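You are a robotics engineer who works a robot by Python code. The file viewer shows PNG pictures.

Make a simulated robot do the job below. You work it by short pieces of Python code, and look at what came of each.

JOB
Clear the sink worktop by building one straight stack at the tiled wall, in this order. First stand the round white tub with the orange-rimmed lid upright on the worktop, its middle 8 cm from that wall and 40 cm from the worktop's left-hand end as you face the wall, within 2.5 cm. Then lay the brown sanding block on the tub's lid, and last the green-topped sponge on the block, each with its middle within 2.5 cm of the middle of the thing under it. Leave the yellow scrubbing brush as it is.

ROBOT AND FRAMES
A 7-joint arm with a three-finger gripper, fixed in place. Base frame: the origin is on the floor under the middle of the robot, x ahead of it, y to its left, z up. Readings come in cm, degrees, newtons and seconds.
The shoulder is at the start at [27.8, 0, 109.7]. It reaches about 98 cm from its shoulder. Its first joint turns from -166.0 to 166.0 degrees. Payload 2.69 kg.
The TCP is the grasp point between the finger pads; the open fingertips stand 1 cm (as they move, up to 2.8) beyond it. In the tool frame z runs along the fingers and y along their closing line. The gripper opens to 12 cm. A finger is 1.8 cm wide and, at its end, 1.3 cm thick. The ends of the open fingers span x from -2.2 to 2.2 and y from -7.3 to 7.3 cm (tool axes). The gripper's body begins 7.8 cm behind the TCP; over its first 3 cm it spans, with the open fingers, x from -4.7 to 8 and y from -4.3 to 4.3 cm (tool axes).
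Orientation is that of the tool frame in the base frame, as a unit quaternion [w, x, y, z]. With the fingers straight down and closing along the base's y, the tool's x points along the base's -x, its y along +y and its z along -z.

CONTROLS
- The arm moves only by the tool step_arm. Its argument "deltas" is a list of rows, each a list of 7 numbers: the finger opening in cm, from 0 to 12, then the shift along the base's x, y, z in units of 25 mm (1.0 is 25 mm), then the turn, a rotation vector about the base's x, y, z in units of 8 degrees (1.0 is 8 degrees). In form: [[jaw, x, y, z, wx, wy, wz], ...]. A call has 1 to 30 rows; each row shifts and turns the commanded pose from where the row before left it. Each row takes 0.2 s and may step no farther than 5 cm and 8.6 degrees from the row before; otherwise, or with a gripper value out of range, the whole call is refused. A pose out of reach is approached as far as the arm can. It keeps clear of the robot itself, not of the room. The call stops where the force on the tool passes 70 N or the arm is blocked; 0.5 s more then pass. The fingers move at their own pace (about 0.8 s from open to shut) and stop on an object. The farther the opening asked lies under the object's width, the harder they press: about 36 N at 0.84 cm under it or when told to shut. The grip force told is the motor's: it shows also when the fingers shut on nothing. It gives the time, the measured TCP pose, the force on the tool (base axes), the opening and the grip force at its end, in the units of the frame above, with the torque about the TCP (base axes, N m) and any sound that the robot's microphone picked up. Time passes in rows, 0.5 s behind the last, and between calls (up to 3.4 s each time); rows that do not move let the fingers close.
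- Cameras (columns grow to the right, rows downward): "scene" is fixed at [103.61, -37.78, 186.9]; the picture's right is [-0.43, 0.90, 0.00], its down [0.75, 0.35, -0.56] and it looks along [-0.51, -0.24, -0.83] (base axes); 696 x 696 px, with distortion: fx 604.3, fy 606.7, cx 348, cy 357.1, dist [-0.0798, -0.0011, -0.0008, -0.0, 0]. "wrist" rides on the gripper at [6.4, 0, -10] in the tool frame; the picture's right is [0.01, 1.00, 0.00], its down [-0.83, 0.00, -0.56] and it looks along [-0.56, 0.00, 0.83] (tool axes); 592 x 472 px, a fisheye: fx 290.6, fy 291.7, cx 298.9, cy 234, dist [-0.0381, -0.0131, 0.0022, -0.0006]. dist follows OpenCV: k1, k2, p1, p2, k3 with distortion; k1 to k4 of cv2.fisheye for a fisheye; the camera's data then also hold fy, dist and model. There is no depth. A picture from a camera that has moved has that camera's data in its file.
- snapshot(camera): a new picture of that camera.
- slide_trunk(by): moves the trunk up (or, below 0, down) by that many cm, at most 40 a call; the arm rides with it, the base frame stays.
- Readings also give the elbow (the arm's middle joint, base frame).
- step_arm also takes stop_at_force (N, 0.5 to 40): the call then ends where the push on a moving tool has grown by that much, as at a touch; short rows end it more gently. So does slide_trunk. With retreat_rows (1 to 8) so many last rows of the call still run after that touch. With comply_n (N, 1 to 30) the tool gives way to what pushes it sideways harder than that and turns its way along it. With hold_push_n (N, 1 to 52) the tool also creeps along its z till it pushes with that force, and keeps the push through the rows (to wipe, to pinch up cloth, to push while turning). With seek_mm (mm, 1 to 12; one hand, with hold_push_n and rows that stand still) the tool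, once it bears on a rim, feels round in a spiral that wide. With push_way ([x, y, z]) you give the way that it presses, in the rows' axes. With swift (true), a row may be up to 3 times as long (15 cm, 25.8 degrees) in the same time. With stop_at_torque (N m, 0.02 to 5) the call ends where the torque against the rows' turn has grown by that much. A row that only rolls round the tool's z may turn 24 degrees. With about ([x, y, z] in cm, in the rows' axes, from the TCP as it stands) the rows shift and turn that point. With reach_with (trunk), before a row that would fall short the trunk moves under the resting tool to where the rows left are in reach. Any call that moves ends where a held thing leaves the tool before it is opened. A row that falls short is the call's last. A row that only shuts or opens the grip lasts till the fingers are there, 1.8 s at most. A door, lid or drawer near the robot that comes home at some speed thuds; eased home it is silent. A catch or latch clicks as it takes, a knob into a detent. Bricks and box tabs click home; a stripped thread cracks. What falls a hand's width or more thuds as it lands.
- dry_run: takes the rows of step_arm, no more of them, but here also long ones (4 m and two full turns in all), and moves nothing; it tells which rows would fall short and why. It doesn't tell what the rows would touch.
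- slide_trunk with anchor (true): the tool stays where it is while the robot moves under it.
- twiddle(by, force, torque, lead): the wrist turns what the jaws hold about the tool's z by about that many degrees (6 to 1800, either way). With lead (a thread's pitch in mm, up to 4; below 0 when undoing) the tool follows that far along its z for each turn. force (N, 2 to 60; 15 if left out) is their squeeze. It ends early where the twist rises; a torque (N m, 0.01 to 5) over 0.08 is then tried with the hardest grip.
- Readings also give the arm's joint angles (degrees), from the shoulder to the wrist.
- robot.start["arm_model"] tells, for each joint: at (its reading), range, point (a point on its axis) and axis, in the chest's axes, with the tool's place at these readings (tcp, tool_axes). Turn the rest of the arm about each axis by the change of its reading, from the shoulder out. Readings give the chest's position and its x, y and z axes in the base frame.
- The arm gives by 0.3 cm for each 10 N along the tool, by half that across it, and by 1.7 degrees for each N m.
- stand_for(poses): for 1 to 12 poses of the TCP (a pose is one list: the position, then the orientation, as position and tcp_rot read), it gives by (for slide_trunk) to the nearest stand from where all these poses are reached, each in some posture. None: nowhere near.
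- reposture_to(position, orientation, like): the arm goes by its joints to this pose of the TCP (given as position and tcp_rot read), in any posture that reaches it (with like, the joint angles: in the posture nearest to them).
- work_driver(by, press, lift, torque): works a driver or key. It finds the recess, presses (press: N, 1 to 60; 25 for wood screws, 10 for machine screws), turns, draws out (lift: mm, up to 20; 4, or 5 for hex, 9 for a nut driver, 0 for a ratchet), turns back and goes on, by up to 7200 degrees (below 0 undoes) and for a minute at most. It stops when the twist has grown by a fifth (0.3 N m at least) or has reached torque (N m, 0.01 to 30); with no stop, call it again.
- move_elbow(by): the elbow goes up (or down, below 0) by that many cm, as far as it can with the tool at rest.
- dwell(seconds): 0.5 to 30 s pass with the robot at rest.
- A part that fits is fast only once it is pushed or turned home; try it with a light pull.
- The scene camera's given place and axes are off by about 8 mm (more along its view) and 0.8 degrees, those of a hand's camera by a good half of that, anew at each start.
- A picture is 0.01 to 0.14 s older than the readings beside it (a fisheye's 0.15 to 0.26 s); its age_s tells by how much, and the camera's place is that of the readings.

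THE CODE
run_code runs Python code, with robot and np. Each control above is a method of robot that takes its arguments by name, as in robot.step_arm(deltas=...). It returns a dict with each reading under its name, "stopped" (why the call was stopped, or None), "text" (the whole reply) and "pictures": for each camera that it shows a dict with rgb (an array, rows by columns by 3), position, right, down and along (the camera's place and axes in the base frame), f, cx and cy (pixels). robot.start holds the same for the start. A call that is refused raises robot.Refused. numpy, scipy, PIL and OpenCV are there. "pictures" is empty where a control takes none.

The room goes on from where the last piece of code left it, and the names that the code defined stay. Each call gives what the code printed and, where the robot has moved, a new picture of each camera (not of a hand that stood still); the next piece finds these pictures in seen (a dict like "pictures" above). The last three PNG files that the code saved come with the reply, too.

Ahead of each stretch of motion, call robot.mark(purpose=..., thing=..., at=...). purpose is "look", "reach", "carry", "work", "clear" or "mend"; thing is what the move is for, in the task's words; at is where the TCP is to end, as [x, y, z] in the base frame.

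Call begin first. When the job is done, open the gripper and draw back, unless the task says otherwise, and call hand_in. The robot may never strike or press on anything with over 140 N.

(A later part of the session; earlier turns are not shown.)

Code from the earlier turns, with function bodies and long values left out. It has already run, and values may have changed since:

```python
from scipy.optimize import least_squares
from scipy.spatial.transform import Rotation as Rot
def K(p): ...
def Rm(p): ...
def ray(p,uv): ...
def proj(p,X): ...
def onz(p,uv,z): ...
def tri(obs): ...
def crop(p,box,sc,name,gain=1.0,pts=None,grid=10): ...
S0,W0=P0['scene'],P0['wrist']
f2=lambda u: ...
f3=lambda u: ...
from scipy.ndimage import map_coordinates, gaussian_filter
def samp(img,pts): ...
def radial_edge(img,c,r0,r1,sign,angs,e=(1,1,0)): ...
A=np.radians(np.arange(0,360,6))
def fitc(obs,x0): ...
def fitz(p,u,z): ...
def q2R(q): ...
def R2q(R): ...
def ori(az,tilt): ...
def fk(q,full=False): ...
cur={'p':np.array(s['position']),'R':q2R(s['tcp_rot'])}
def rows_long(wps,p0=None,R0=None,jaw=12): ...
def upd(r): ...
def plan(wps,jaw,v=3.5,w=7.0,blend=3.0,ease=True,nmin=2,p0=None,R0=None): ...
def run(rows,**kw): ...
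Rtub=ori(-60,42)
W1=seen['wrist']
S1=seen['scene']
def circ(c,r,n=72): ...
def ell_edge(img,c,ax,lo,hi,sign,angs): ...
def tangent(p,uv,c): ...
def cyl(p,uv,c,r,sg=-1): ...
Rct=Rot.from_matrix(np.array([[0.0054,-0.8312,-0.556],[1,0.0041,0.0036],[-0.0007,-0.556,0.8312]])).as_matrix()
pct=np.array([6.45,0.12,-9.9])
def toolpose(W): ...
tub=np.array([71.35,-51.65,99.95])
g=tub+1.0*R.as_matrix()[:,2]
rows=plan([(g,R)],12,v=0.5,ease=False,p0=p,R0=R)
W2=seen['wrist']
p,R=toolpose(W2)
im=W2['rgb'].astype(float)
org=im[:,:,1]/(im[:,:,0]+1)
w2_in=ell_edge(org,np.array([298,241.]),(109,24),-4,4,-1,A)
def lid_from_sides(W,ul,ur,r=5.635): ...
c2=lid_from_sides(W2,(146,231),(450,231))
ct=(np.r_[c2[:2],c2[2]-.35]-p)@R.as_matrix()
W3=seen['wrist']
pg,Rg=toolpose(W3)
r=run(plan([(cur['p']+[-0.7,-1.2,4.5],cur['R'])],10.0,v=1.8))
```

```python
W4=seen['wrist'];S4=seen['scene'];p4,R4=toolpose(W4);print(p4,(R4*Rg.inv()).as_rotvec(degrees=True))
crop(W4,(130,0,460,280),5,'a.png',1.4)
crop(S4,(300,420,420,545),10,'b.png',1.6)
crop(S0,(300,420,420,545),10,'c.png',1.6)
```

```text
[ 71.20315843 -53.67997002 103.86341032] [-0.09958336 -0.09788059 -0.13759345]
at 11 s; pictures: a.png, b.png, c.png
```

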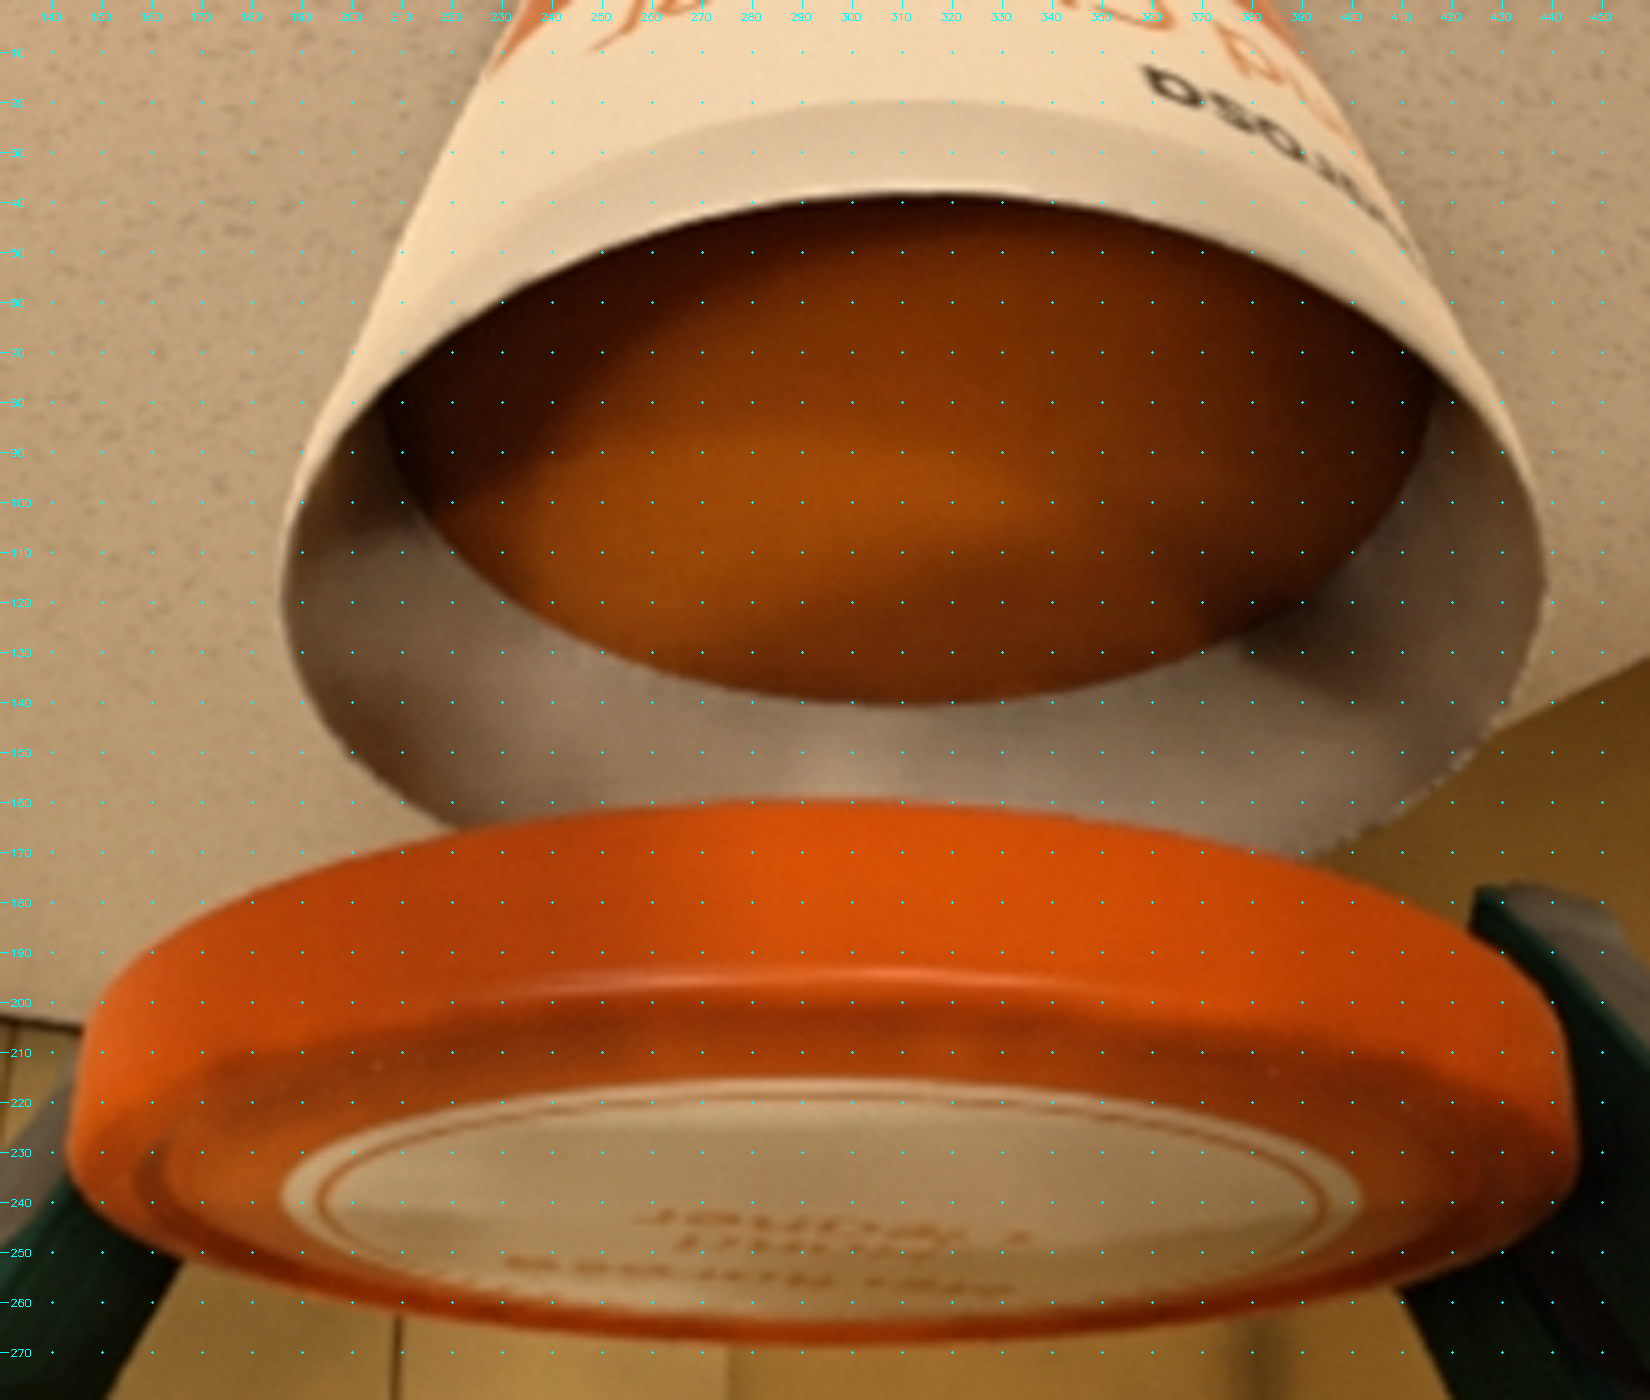

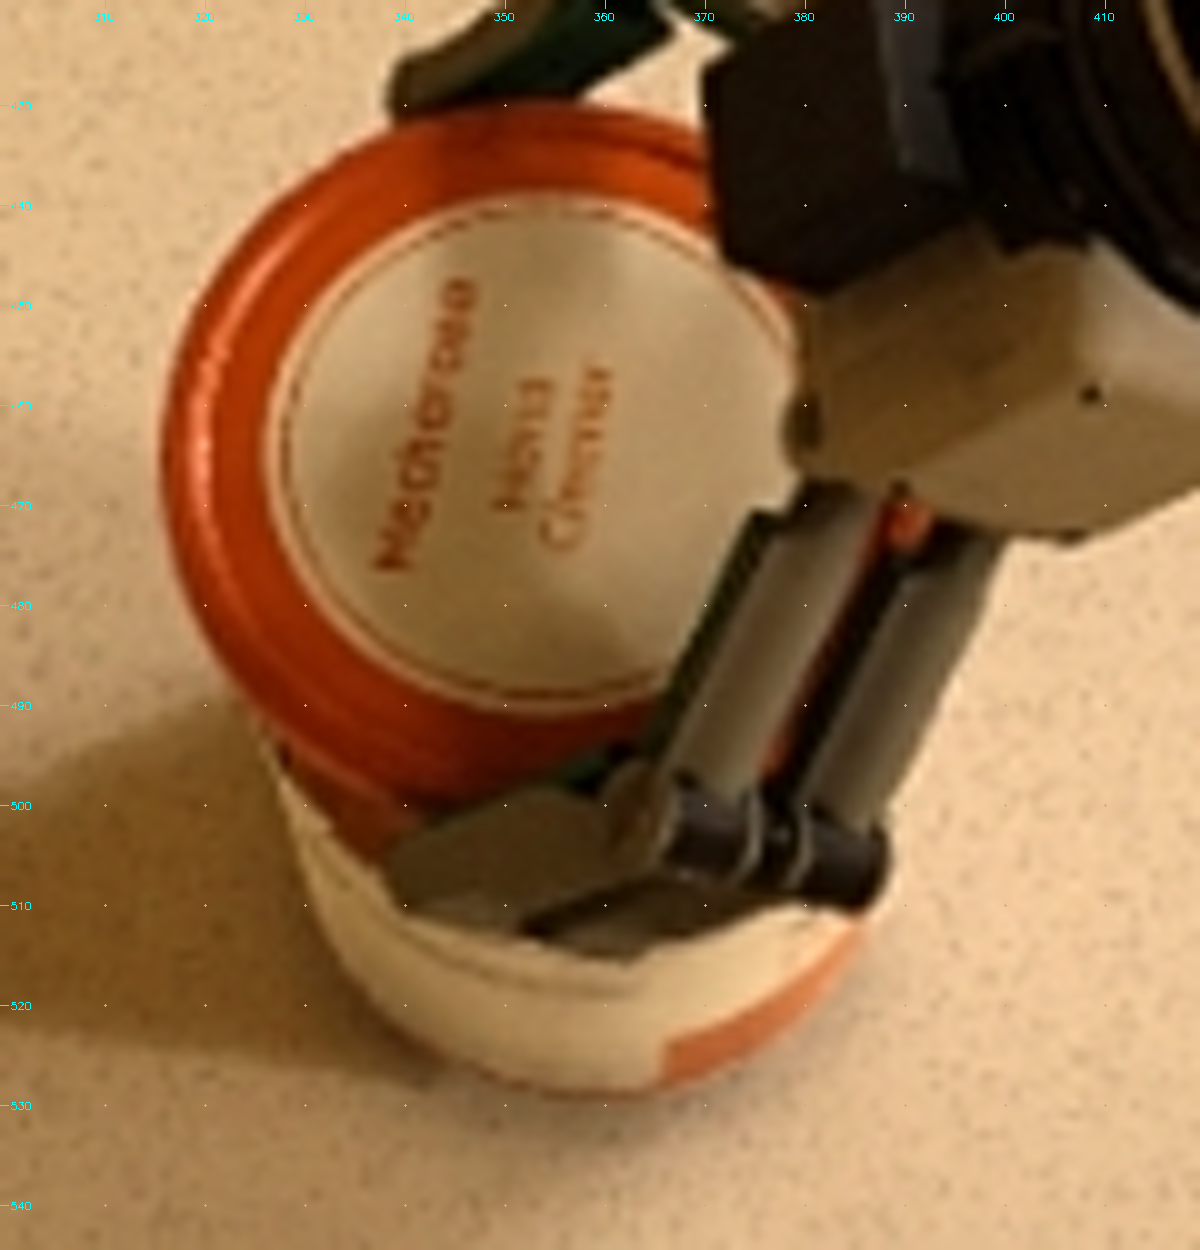

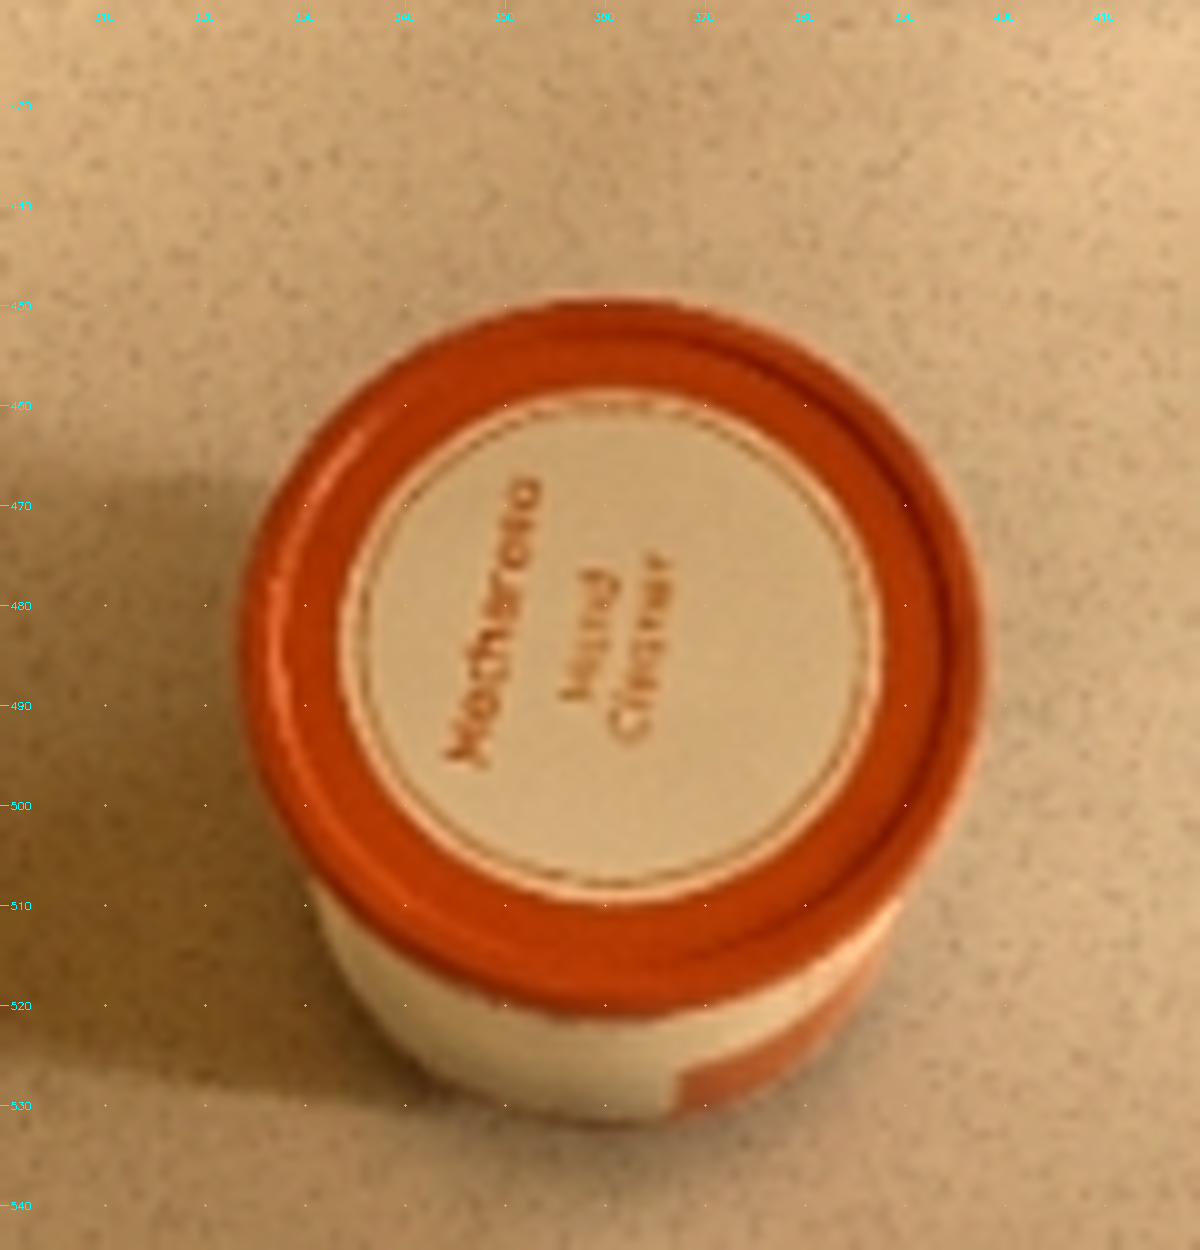

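```python
def avgsnap(cam,n=4):
    ps=[robot.snapshot(camera=cam)['pictures'][cam] for _ in range(n)]
    q=dict(ps[0]);q['rgb']=np.mean([a['rgb'].astype(float) for a in ps],0).round().astype(np.uint8);return q
S4=avgsnap('scene')
# shift of the tub's lower part in the scene pictures
yy,xx=np.mgrid[522:534,338:380];pp=np.c_[xx.ravel(),yy.ravel()].astype(float)
rr=np.hypot(pp[:,0]-360,pp[:,1]-503);rl=np.hypot(pp[:,0]-360.5,pp[:,1]-485.5);pp=pp[(rr<32)&(rl>39)]
def res(x):
    o=[]
    for ch in range(3):
        a=samp(S0['rgb'][:,:,ch].astype(float),pp);b=samp(S4['rgb'][:,:,ch].astype(float),pp+x[:2]);o.append(a*x[2]-b)
    return np.concatenate(o)
o=least_squares(res,[-1.3,-2.7,1],diff_step=1e-2);print(o.x,np.std(o.fun))
dt=onz(S0,np.array([362,529])+o.x[:2],92.5)-onz(S0,(362,529),92.5);print('tub shift',dt)
A2=np.radians(np.arange(80,300,5))
s4=radial_edge(S4['rgb'][:,:,1]/(S4['rgb'][:,:,0]+1.),np.array([354.3,464.8]),24,31,-1,A2)
s0=radial_edge(S0['rgb'][:,:,1]/(S0['rgb'][:,:,0]+1.),np.array([360.7,484]),23,30,-1,A2)
a=fitz(S0,s0,100.3);b=fitz(S4,s4,100.3+4.47);print(a,b)
print('scene: move',dt[:2]-(b[0][:2]-a[0][:2]))
rim=np.array([(312,37.5),(270,42),(240,53.5),(210,74),(190,99),(185.5,120),(190,136),(200,150),(218,164),(350,42),(380,52.5),(410,70),(432,93),(439,117),(434,136),(423,151),(405,164.5)])
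for z in (100,100.1,100.2,100.3):print(z,fitz(W4,rim,z))
print('lid',lid_from_sides(W4,(142.7,231),(445.7,231)))
im=W4['rgb'].astype(float);org=im[:,:,1]/(im[:,:,0]+1)
w4_in=ell_edge(org,np.array([294,239.5]),(108,24.5),-4,4,-1,A)
for z in (104.65,104.7,104.75,104.8):print(z,fitz(W4,w4_in,z))
```

```text
[-1.46741701 -3.1122735   1.08228116] 4.953660501346746
tub shift [-0.36154329 -0.42348778  0.        ]
(array([ 70.78, -51.16,   4.17]), np.float64(0.014)) (array([ 70.15, -52.6 ,   4.17]), np.float64(0.015))
scene: move [0.26845671 1.01651222]
100 (array([ 71.33, -52.46,   5.34]), np.float64(0.028))
100.1 (array([ 71.25, -52.34,   5.27]), np.float64(0.027))
100.2 (array([ 71.16, -52.21,   5.19]), np.float64(0.027))
100.3 (array([ 71.08, -52.08,   5.11]), np.float64(0.027))
lid [ 70.93287731 -53.25216276 104.76052794]
104.65 (array([ 71.04, -53.48,   4.23]), np.float64(0.086))
104.7 (array([ 70.92, -53.26,   4.13]), np.float64(0.084))
104.75 (array([ 70.79, -53.04,   4.04]), np.float64(0.082))
104.8 (array([ 70.67, -52.82,   3.94]), np.float64(0.08))
at 11 s; pictures: none, as the robot has not moved
```

```python
robot.mark(purpose='mend',thing="tub's lid",at=[float(p4[0]+.3),float(p4[1]+.95),99.3])
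r=run(plan([(p4+[.30,.95,-3.1],R4)],10.0,v=1.5,p0=p4,R0=R4))
S5=avgsnap('scene');W5=avgsnap('wrist',1);p5,R5=toolpose(W5);print(p5,(R5*Rg.inv()).as_rotvec(degrees=True))
zl=100.3+p5[2]-99.37
c0=proj(S0,np.array([70.45,-51.65,zl]))
s5=radial_edge(S5['rgb'][:,:,1]/(S5['rgb'][:,:,0]+1.),c0,23,31,-1,A2);b=fitz(S5,s5,zl);print(b,'scene: move',dt[:2]-(b[0][:2]-a[0][:2]))
crop(W5,(130,0,460,280),4,'a.png',1.4)
```

```text
t: 12.1
position: [71.51, -52.62, 100.7]
tcp_rot: [0.311, 0.465, 0.809, -0.182]
contact_force: [-0.6, -0.4, -0.8]
torque: [0.01, 0.02, -0.02]
opening: 11.68
gripper_force: 36.2
joint angles: [34.6, 35.4, -17.5, 100.2, 1.2, 4.4, 13.3]
elbow: [48.57, -15.43, 139.42]
joints allow a turn about the tool's z of: [220.0, -250.0]
trunk travel left (down, up): [-39.4, 19.2]
chest position: [27.96, -0.03, 109.58]
chest axes: [[1.0, 0.0, -0.0009], [0.0, 1.0, 0.0006], [0.0009, -0.0006, 1.0]]
[ 71.40716697 -52.6334894  100.7540433 ] [ 0.00645768  0.00969914 -0.02475297]
(array([ 70.36, -51.64,   4.16]), np.float64(0.015)) scene: move [0.05845671 0.05651222]
at 12 s; pictures: scene, wrist, a.png
```

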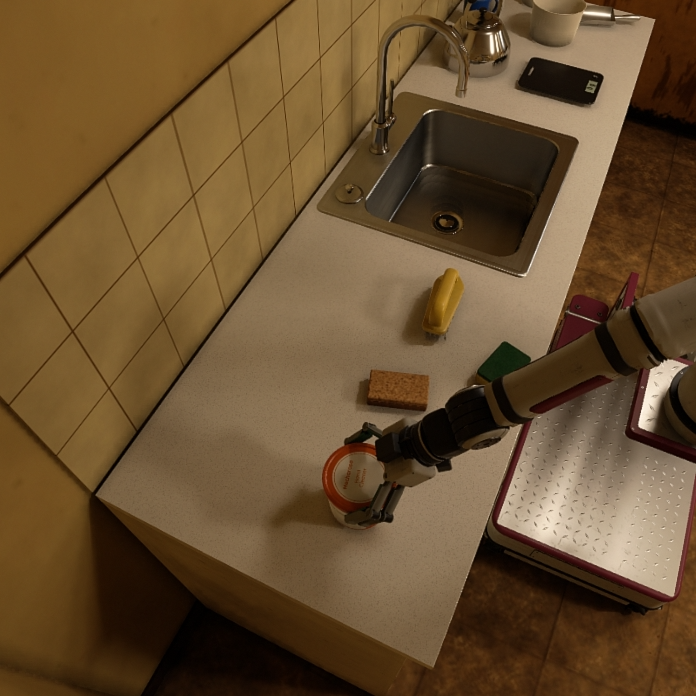

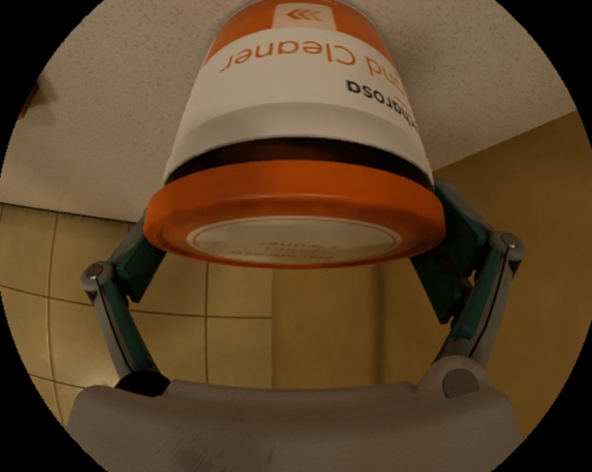

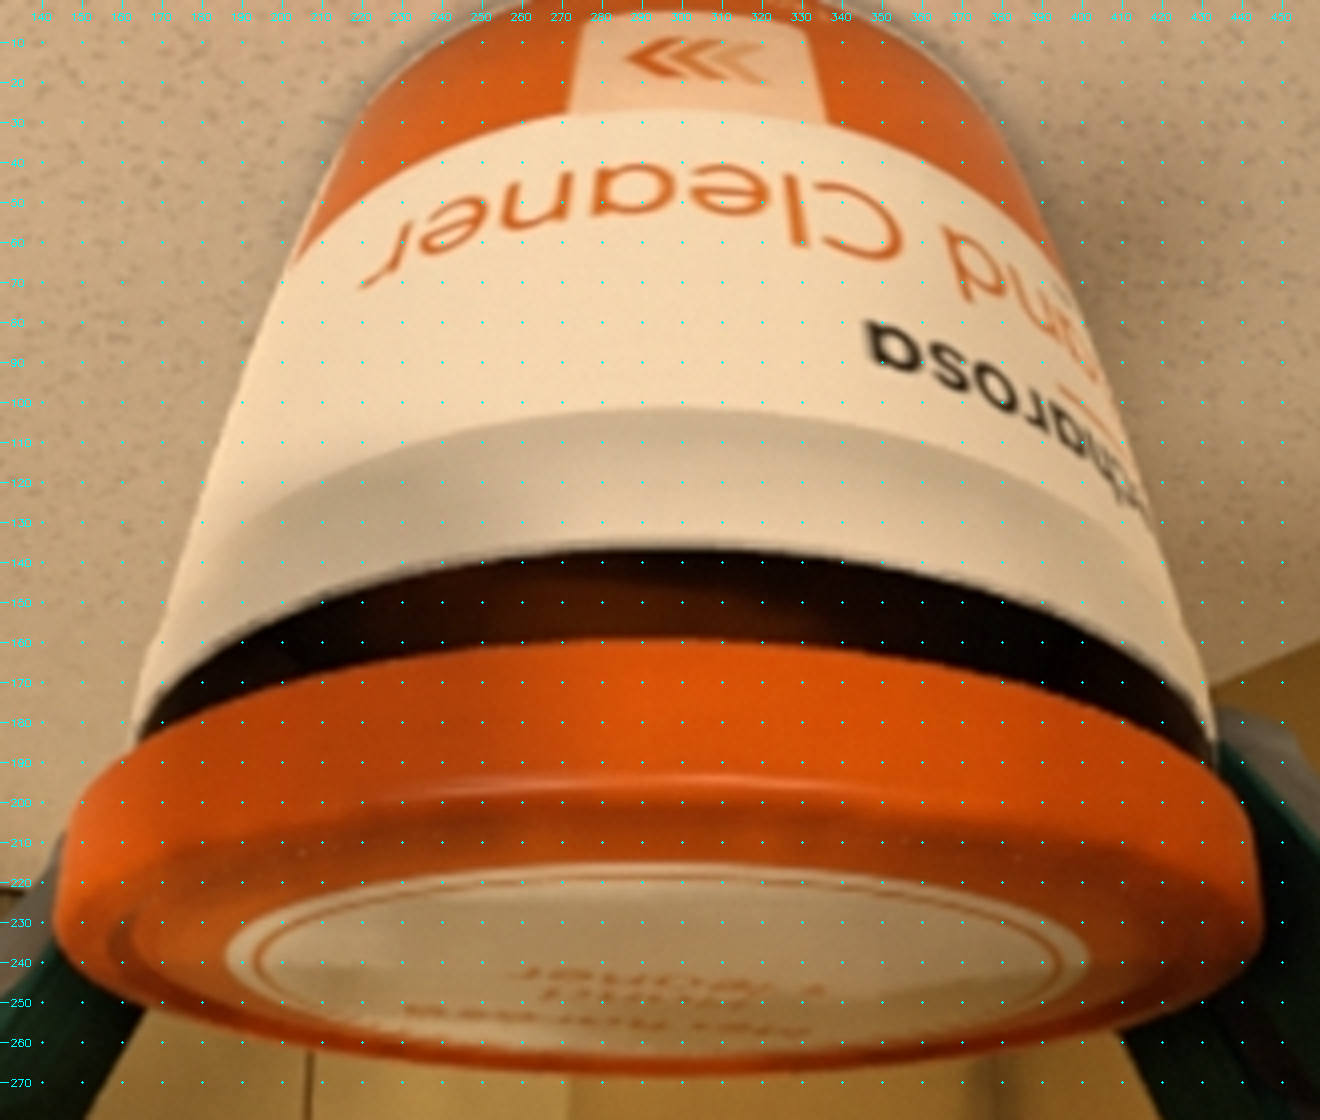

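```python
def label_edge(W,us,v0,v1):
    im=W['rgb'].astype(float);o=im[:,:,1]/(im[:,:,0]+1);out=[]
    for u in us:
        vs=np.arange(v0,v1,.1);v=samp(o,np.c_[np.full(len(vs),u),vs]);out.append((u,vs[np.argmax(np.gradient(gaussian_filter(v,6)))]))
    return np.array(out)
def sil(W,c,zs):
    im=W['rgb'].astype(float).sum(2);res=[]
    for z in zs:
        r=4.8+(z-91.6)*0.0635;d=c[:2]-W['position'][:2];D=np.linalg.norm(d);m=np.arctan2(d[1],d[0]);pr=[]
        for sg in(-1,1):
            us=proj(W,circ([*c[:2],z],r,720));t=np.linspace(0,2*np.pi,720,endpoint=False)
            n=np.c_[np.cos(t),np.sin(t),np.full(720,-.0635)];f=((circ([*c[:2],z],r,720)-W['position'])*n).sum(1)
            f=np.where((us[:,0]-299)*sg>0,abs(f),9);k=np.argmin(f);u=us[k]
            xs=np.arange(-7,7,.1);v=samp(im,np.c_[u[0]+xs,np.full(len(xs),u[1])]);e=xs[np.argmax(abs(np.gradient(gaussian_filter(v,6))))]
            pr.append(round(e,1))
        res.append(pr)
    return np.array(res)
c3=lid_from_sides(W3,(142.7,231),(445.7,231));c5=lid_from_sides(W5,(142.7,231),(445.7,231));print(c3,c5)
zs=np.arange(95,99.1,.5)
print(sil(W3,c3,zs).T);print(sil(W5,c5,zs).T)
crop(W3,(130,0,460,280),4,'a.png',1.4)
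```

```text
[ 71.53215535 -51.99542353 100.28117144] [ 71.13778603 -52.20785991 101.6602791 ]
[[-0.4 -0.1 -0.   0.2  0.2  0.3  0.9  0.4 -5. ]
 [-1.7 -1.7 -1.4 -1.3 -1.3 -1.2 -2.3 -1.1  6. ]]
[[ 2.1  2.2  2.3  2.3  2.5  2.9  3.3  3.   3.2]
 [ 0.9  1.5  1.8  1.3  1.5 -2.7  1.3  2.   3.4]]
at 12 s; pictures: a.png
```

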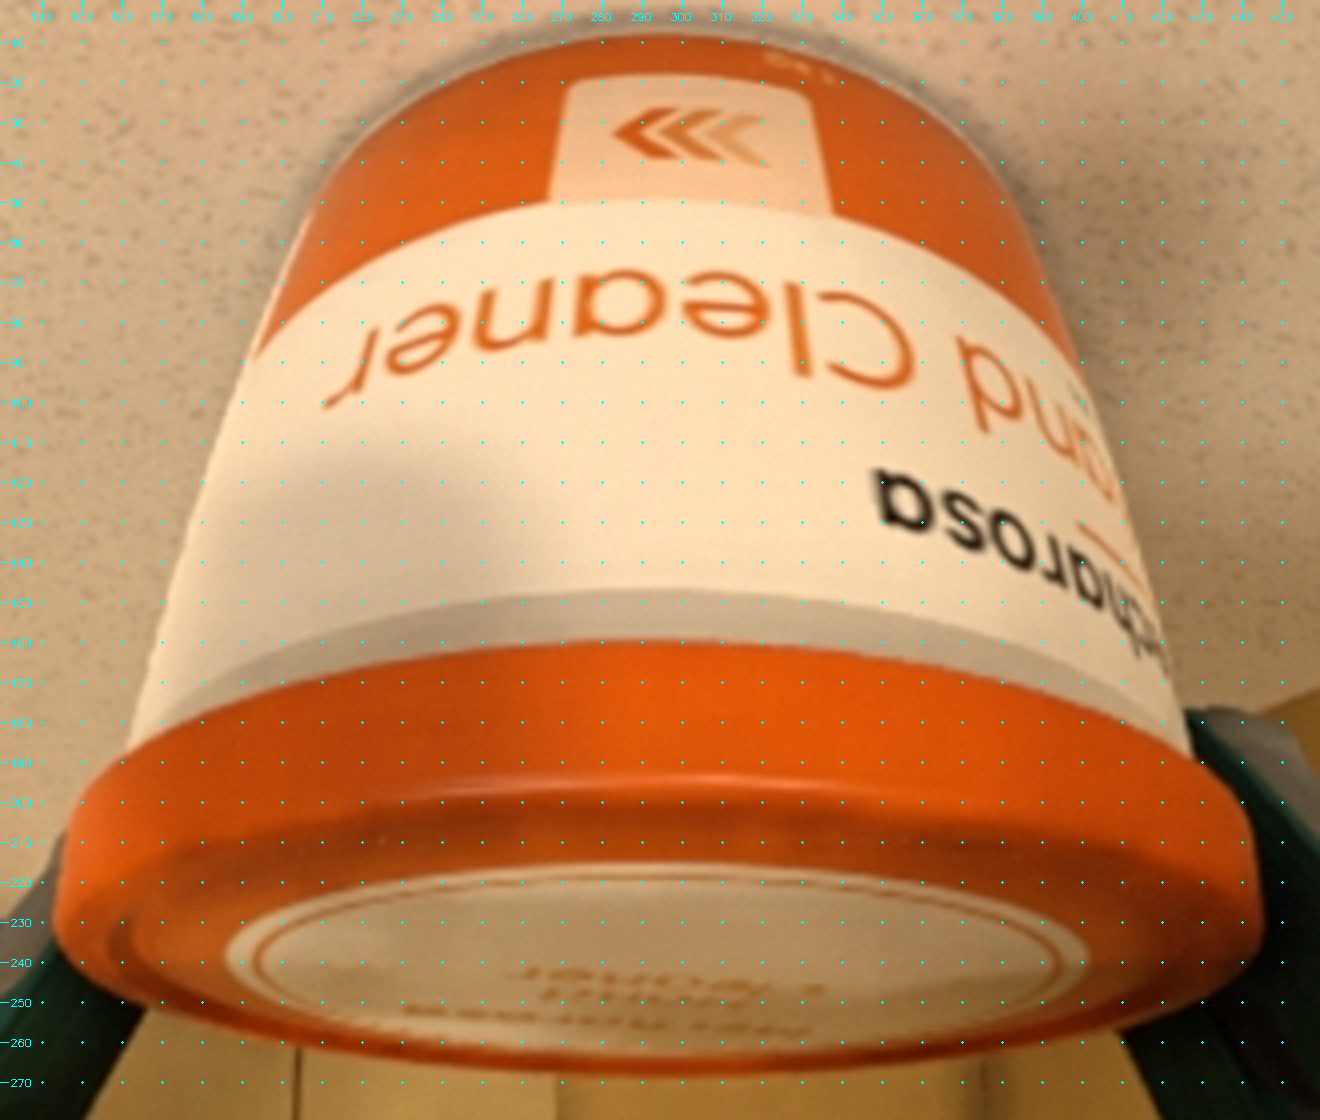

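```python
robot.mark(purpose='mend',thing="tub's lid",at=[71.5,-52.6,99.3])
rows=[[10,.08/2.5,.05/2.5,-.3/2.5,0,0,0]]+[[10,0,0,-.15/2.5,0,0,0]]*13
r=run(rows,stop_at_force=25)
```

```text
t: 15.2
position: [71.68, -52.56, 99.31]
tcp_rot: [0.314, 0.464, 0.809, -0.181]
contact_force: [-4.1, 1.4, 17.5]
torque: [0.09, 0.06, 0.02]
opening: 11.68
gripper_force: 36.3
joint angles: [34.6, 36.8, -17.3, 100.6, 1.5, 2.3, 13.5]
elbow: [49.22, -15.96, 138.83]
joints allow a turn about the tool's z of: [230.0, -260.0]
trunk travel left (down, up): [-39.4, 19.2]
chest position: [27.97, -0.14, 109.59]
chest axes: [[1.0, 0.0, -0.0003], [0.0, 1.0, 0.0001], [0.0003, -0.0001, 1.0]]
heard: snap
at 15 s; pictures: scene, wrist
```

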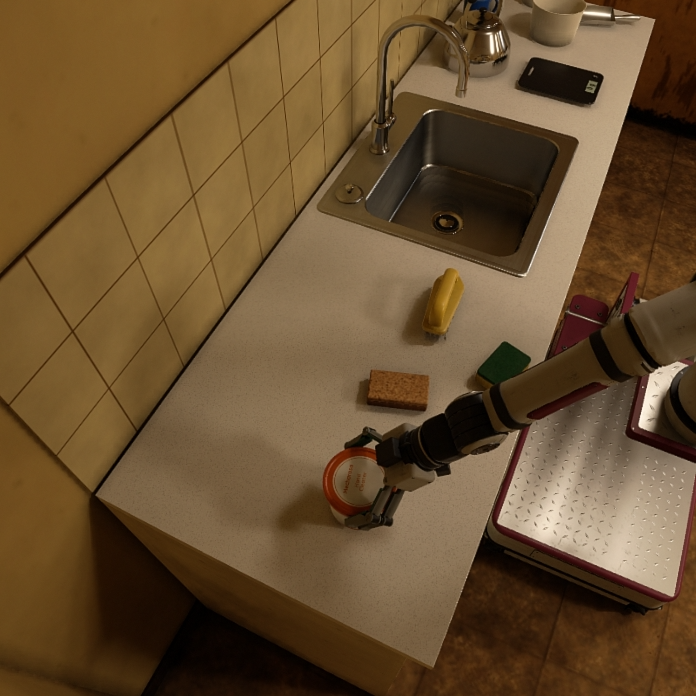

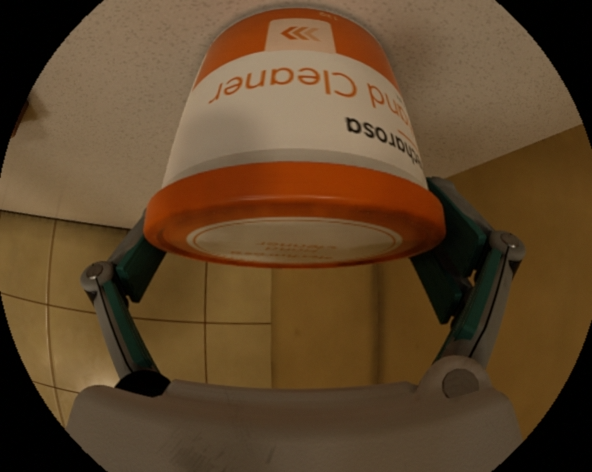

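```python
W6=seen['wrist'];S6=seen['scene'];p6,R6=toolpose(W6);print(p6,lid_from_sides(W6,(142.7,231),(445.7,231)))
def tool_pt(W,uv,x):
    d=Rct@(Rm(W).T@ray(W,uv));return (pct+d*(x-pct[0])/d[0]).round(2)
for n,uv,x in [('knuckle R',(516.5,242.5),2.2),('knuckle L',(88,274),.9),('prox R a',(499,251),2.15),('prox R b',(465,330),2.15),('prox L a',(104,283),.85),('prox L b',(140,365),.85),('base R',(460,382),2.8),('base R',(460,382),3.2),('pad R end',(486,241),2.15),('pad R tip',(431,179),2.15),('pad L end',(116,272),.85),('pad L tip',(163,206),.85)]:print(n,tool_pt(W0,uv,x))
crop(S6,(320,380,520,540),7,'a.png',2.2)
crop(S1,(370,370,560,530),7,'b.png',2.5)
crop(S0,(590,40,696,230),7,'c.png',2.5)
```

```text
[ 71.38493649 -52.58177326  99.30382754] [ 71.11060453 -52.1512896  100.18551786]
knuckle R [ 2.2   7.22 -3.99]
knuckle L [ 0.9  -7.15 -4.14]
prox R a [ 2.15  6.13 -4.34]
prox R b [ 2.15  3.51 -6.93]
prox L a [ 0.85 -6.18 -4.43]
prox L b [ 0.85 -3.58 -7.07]
base R [ 2.8   2.53 -8.36]
base R [ 3.2   2.26 -8.52]
pad R end [ 2.15  5.9  -3.82]
pad R tip [2.15 5.82 0.79]
pad L end [ 0.85 -5.95 -3.85]
pad L tip [ 0.85 -5.93  0.68]
at 15 s; pictures: a.png, b.png, c.png
```

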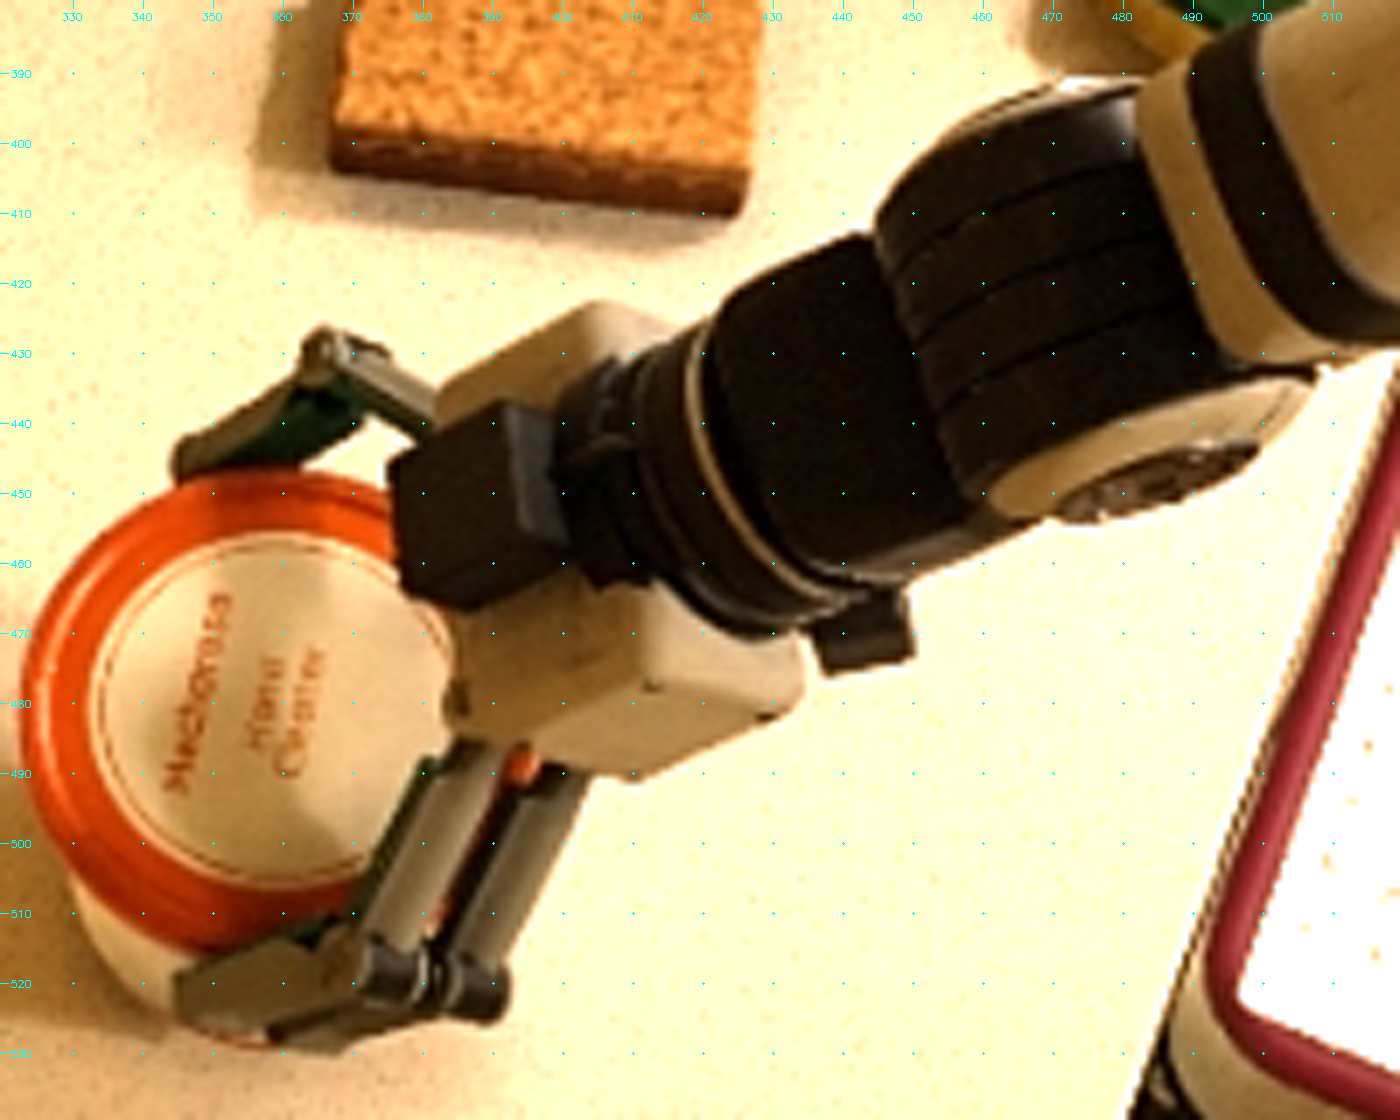

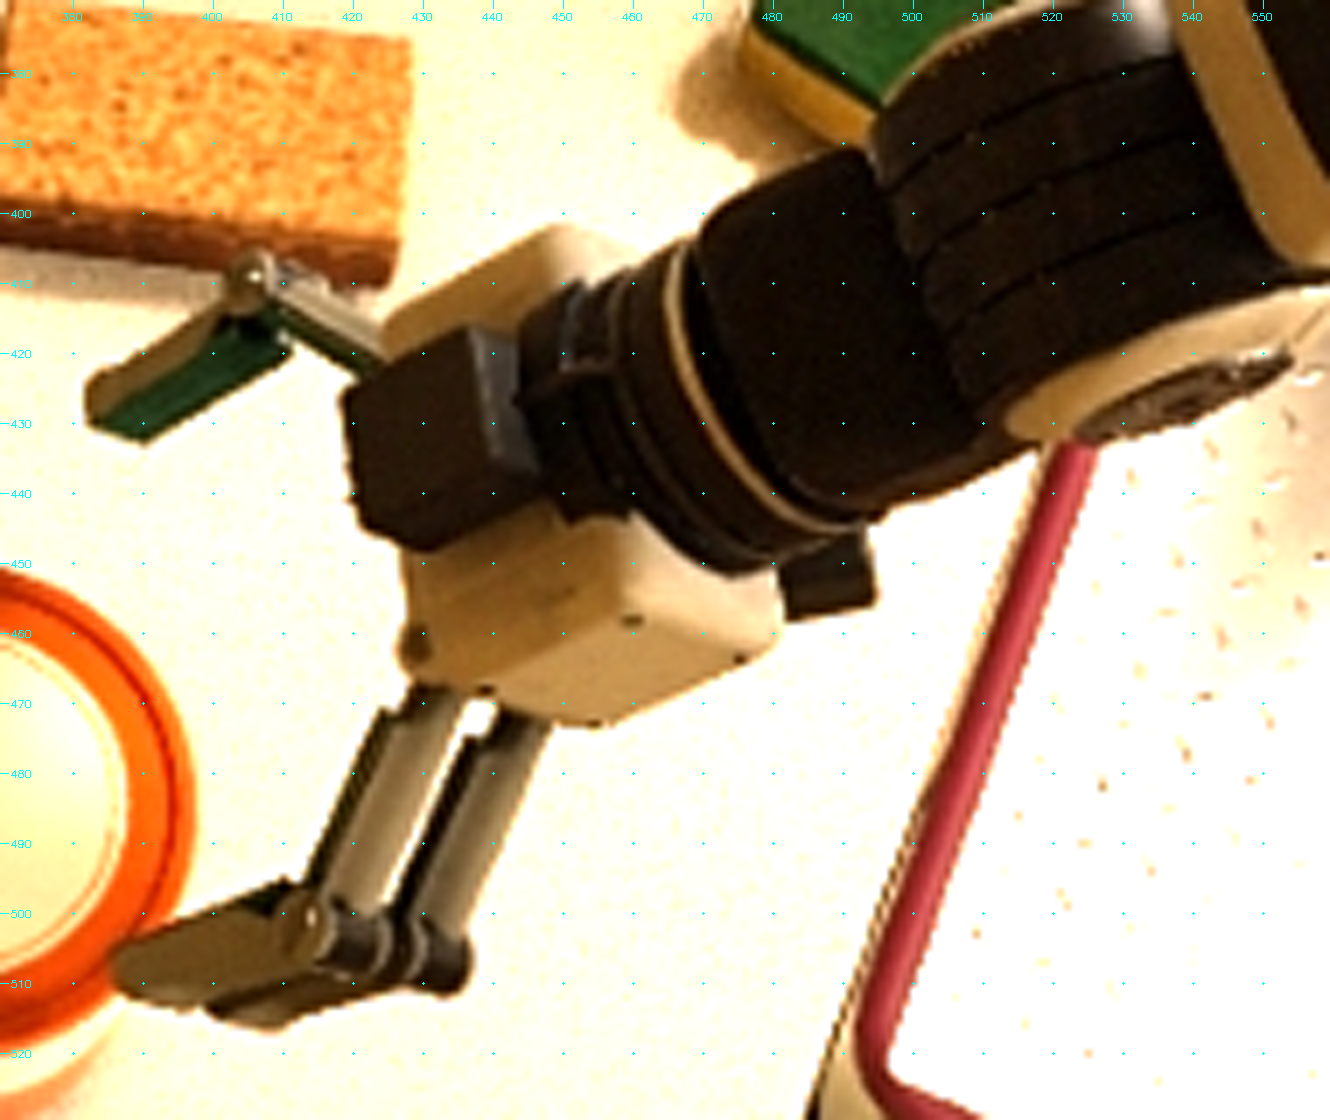

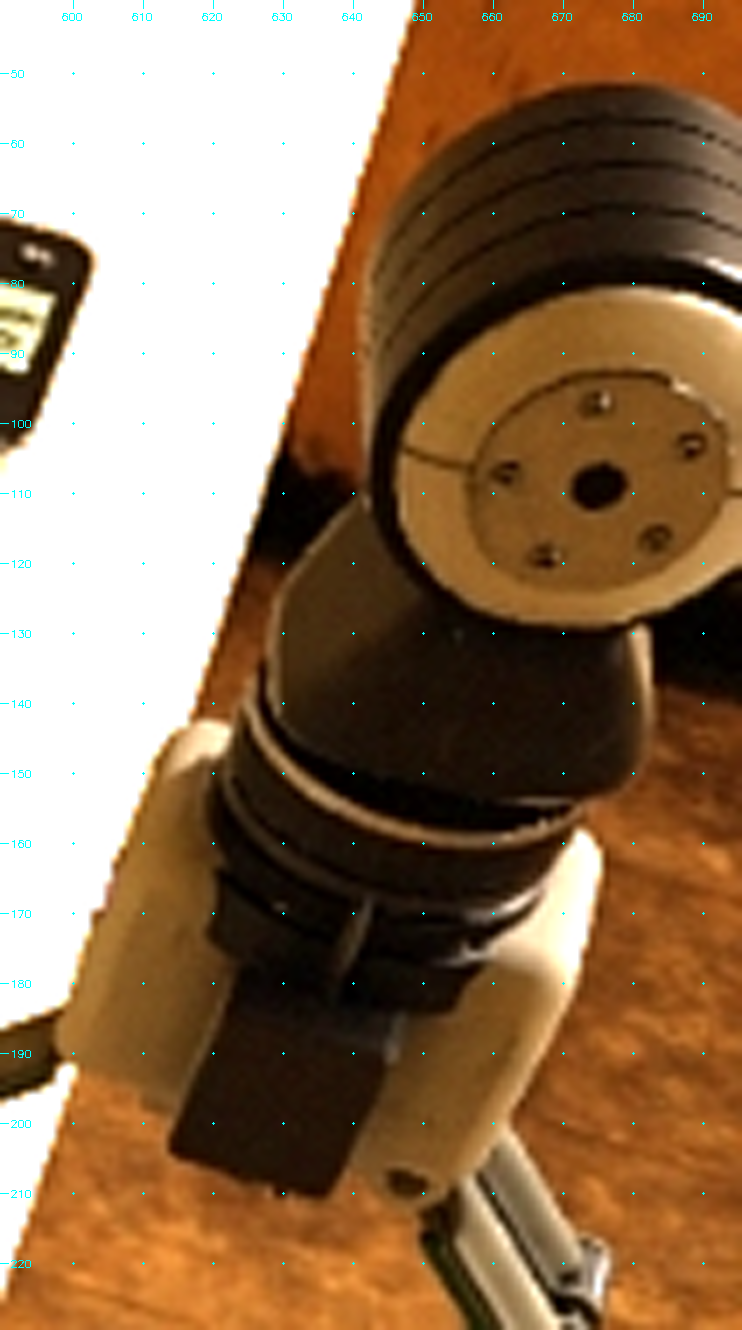

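```python
p1,R1=toolpose(W1)
def scene_tool(S,uv,p,R,y):
    o=(S['position']+np.array([.5,-.5,0])-p)@R.as_matrix();d=ray(S,uv)@R.as_matrix();return (o+d*(y-o[1])/d[1]).round(2)
for y in (0.5,1,1.5,2):print(y,[scene_tool(S1,u,p1,R1,y) for u in [(494.5,456),(482,458.5)]])
print('check',[scene_tool(S1,u,p1,R1,y) for u,y in [((382,430),-6),((390,432.5),-6),((479,461),4.3),((454,473),4.3)]])
def fingers(w):
    b=np.array([2.9,-8.15]);L=6.04;y=w/2+1.2;k=np.array([y,b[1]+np.sqrt(L*L-(y-2.9)**2)]);sh=k[1]+3.9
    a=np.arcsin(4.3/L)-np.arcsin((y-2.9)/L);M=np.array([[np.cos(a),-np.sin(a)],[np.sin(a),np.cos(a)]])
    pr=(np.linspace([6.15,-4.25],[3.1,-7.3],12)-b)@M.T+b;pad=np.linspace([w/2,-3.7+sh],[w/2,.9+sh],24)
    mk=lambda yz,xs,sg:np.array([[x,sg*q[0],q[1]] for x in xs for q in yz])
    X={'up':(np.linspace(-2.2,-.4,7),1),'low':(np.linspace(.4,2.2,7),1),'one':(np.linspace(-.9,.9,7),-1)}
    return {n:(mk(pad,*v),mk(pr,*v)) for n,v in X.items()}
def d_body(P):return np.where(P[:,2]<100,np.hypot(P[:,0],P[:,1])-(4.8+(P[:,2]-91.6)*.0635),9)
def d_lid(P):
    dr=np.hypot(P[:,0],P[:,1])-5.75;dz=abs(P[:,2]-99.93)-.47
    return np.where((dr<0)&(dz<0),np.maximum(dr,dz),np.hypot(np.maximum(dr,0),np.maximum(dz,0)))
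for t in (55,58,60,62,65):
  for zc in (94.8,95.2,95.6):
    for dep in (0,-.4):
        R=ori(0,t).as_matrix();p=np.array([0,0,zc])+dep*R[:,2];F=fingers(10.15);T=lambda P:P@R.T+p
        print(t,zc,dep,'pad-body',[d_body(T(F[n][0])).min().round(2) for n in F],'prox-body',min(d_body(T(F[n][1])).min() for n in F).round(2),'lid',min(d_lid(T(np.r_[F[n]])).min() for n in F).round(2),'tip',(T(F['low'][0])[:,2].min()-91.65).round(2),'cam',(T(np.array([[8.8,0,-11.4],[7.6,0,-9.2]]))[:,2].min()-91.65).round(2))
```

```text
0.5 [array([  9.  ,   0.5 , -11.32]), array([ 8.05,  0.5 , -9.76])]
1 [array([  7.96,   1.  , -11.94]), array([  7.03,   1.  , -10.41])]
1.5 [array([  6.93,   1.5 , -12.56]), array([  6.  ,   1.5 , -11.05])]
2 [array([  5.89,   2.  , -13.18]), array([  4.98,   2.  , -11.69])]
check [array([-1.28, -6.  ,  0.47]), array([ 0.37, -6.  ,  0.38]), array([  0.58,   4.3 , -13.94]), array([ 0.73,  4.3 , -9.6 ])]
55 94.8 0 pad-body [np.float64(-0.1), np.float64(0.1), np.float64(-0.0)] prox-body -0.09 lid -0.38 tip 0.4 cam 2.2
55 94.8 -0.4 pad-body [np.float64(-0.1), np.float64(0.1), np.float64(-0.0)] prox-body 0.11 lid -0.31 tip 0.63 cam 2.43
55 95.2 0 pad-body [np.float64(-0.13), np.float64(0.07), np.float64(-0.03)] prox-body -0.06 lid -0.4 tip 0.8 cam 2.6
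55 95.2 -0.4 pad-body [np.float64(-0.13), np.float64(0.07), np.float64(-0.03)] prox-body 0.16 lid -0.3 tip 1.03 cam 2.83
55 95.6 0 pad-body [np.float64(-0.15), np.float64(0.05), np.float64(-0.05)] prox-body 0.06 lid -0.38 tip 1.2 cam 3.0
55 95.6 -0.4 pad-body [np.float64(-0.15), np.float64(0.05), np.float64(-0.05)] prox-body 0.28 lid -0.21 tip 1.43 cam 3.23
58 94.8 0 pad-body [np.float64(-0.1), np.float64(0.1), np.float64(0.0)] prox-body 0.09 lid -0.31 tip 0.41 cam 1.58
58 94.8 -0.4 pad-body [np.float64(-0.1), np.float64(0.1), np.float64(0.0)] prox-body 0.29 lid -0.14 tip 0.62 cam 1.79
58 95.2 0 pad-body [np.float64(-0.12), np.float64(0.07), np.float64(-0.02)] prox-body 0.06 lid -0.36 tip 0.81 cam 1.98
58 95.2 -0.4 pad-body [np.float64(-0.12), np.float64(0.07), np.float64(-0.02)] prox-body 0.27 lid -0.15 tip 1.02 cam 2.19
58 95.6 0 pad-body [np.float64(-0.15), np.float64(0.05), np.float64(-0.05)] prox-body 0.1 lid -0.32 tip 1.21 cam 2.38
58 95.6 -0.4 pad-body [np.float64(-0.15), np.float64(0.05), np.float64(-0.05)] prox-body 0.32 lid -0.13 tip 1.42 cam 2.59
60 94.8 0 pad-body [np.float64(-0.09), np.float64(0.1), np.float64(0.0)] prox-body 0.2 lid -0.18 tip 0.42 cam 1.17
60 94.8 -0.4 pad-body [np.float64(-0.09), np.float64(0.1), np.float64(0.0)] prox-body 0.41 lid -0.03 tip 0.62 cam 1.37
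60 95.2 0 pad-body [np.float64(-0.12), np.float64(0.07), np.float64(-0.02)] prox-body 0.17 lid -0.26 tip 0.82 cam 1.57
60 95.2 -0.4 pad-body [np.float64(-0.12), np.float64(0.07), np.float64(-0.02)] prox-body 0.38 lid -0.05 tip 1.02 cam 1.77
60 95.6 0 pad-body [np.float64(-0.14), np.float64(0.05), np.float64(-0.05)] prox-body 0.19 lid -0.26 tip 1.22 cam 1.97
60 95.6 -0.4 pad-body [np.float64(-0.14), np.float64(0.05), np.float64(-0.05)] prox-body 0.4 lid -0.05 tip 1.42 cam 2.17
62 94.8 0 pad-body [np.float64(-0.09), np.float64(0.1), np.float64(0.0)] prox-body 0.31 lid -0.06 tip 0.43 cam 0.73
62 94.8 -0.4 pad-body [np.float64(-0.09), np.float64(0.1), np.float64(0.0)] prox-body 0.51 lid 0.09 tip 0.62 cam 0.92
62 95.2 0 pad-body [np.float64(-0.11), np.float64(0.07), np.float64(-0.02)] prox-body 0.28 lid -0.16 tip 0.83 cam 1.13
62 95.2 -0.4 pad-body [np.float64(-0.11), np.float64(0.07), np.float64(-0.02)] prox-body 0.49 lid 0.04 tip 1.02 cam 1.32
62 95.6 0 pad-body [np.float64(-0.14), np.float64(0.05), np.float64(-0.05)] prox-body 0.25 lid -0.17 tip 1.23 cam 1.53
62 95.6 -0.4 pad-body [np.float64(-0.14), np.float64(0.05), np.float64(-0.05)] prox-body 0.47 lid 0.04 tip 1.42 cam 1.72
65 94.8 0 pad-body [np.float64(-0.08), np.float64(0.1), np.float64(0.01)] prox-body 0.45 lid 0.19 tip 0.45 cam -0.01
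65 94.8 -0.4 pad-body [np.float64(-0.08), np.float64(0.1), np.float64(0.01)] prox-body 0.66 lid 0.33 tip 0.62 cam 0.16
65 95.2 0 pad-body [np.float64(-0.11), np.float64(0.07), np.float64(-0.02)] prox-body 0.43 lid 0.02 tip 0.85 cam 0.39
65 95.2 -0.4 pad-body [np.float64(-0.11), np.float64(0.07), np.float64(-0.02)] prox-body 0.64 lid 0.2 tip 1.02 cam 0.56
65 95.6 0 pad-body [np.float64(-0.14), np.float64(0.05), np.float64(-0.04)] prox-body 0.4 lid -0.04 tip 1.25 cam 0.79
65 95.6 -0.4 pad-body [np.float64(-0.14), np.float64(0.05), np.float64(-0.04)] prox-body 0.61 lid 0.18 tip 1.42 cam 0.96
at 15 s; pictures: none, as the robot has not moved
```

```python
robot.mark(purpose='mend',thing="tub's lid",at=[71.5,-52.6,99.45])
r=run([[10,0,0,.25/2.5,0,0,0]]*2+[[10,0,0,0,0,0,0]]*3)
```

```text
t: 16.3
position: [71.68, -52.56, 99.31]
tcp_rot: [0.314, 0.464, 0.809, -0.181]
contact_force: [-0.6, -2.8, 6.8]
mean force: [-0.59, -2.11, 6.98]
torque: [-0.07, 0.04, 0.04]
opening: 11.68
gripper_force: 36.0
joint angles: [34.6, 36.7, -17.4, 100.8, 1.5, 2.3, 13.5]
elbow: [48.98, -15.82, 139.2]
joints allow a turn about the tool's z of: [230.0, -260.0]
trunk travel left (down, up): [-39.4, 19.2]
chest position: [28.01, -0.19, 109.57]
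chest axes: [[1.0, 0.0, -0.0007], [0.0, 1.0, 0.0005], [0.0007, -0.0005, 1.0]]
at 16 s; pictures: scene, wrist
```

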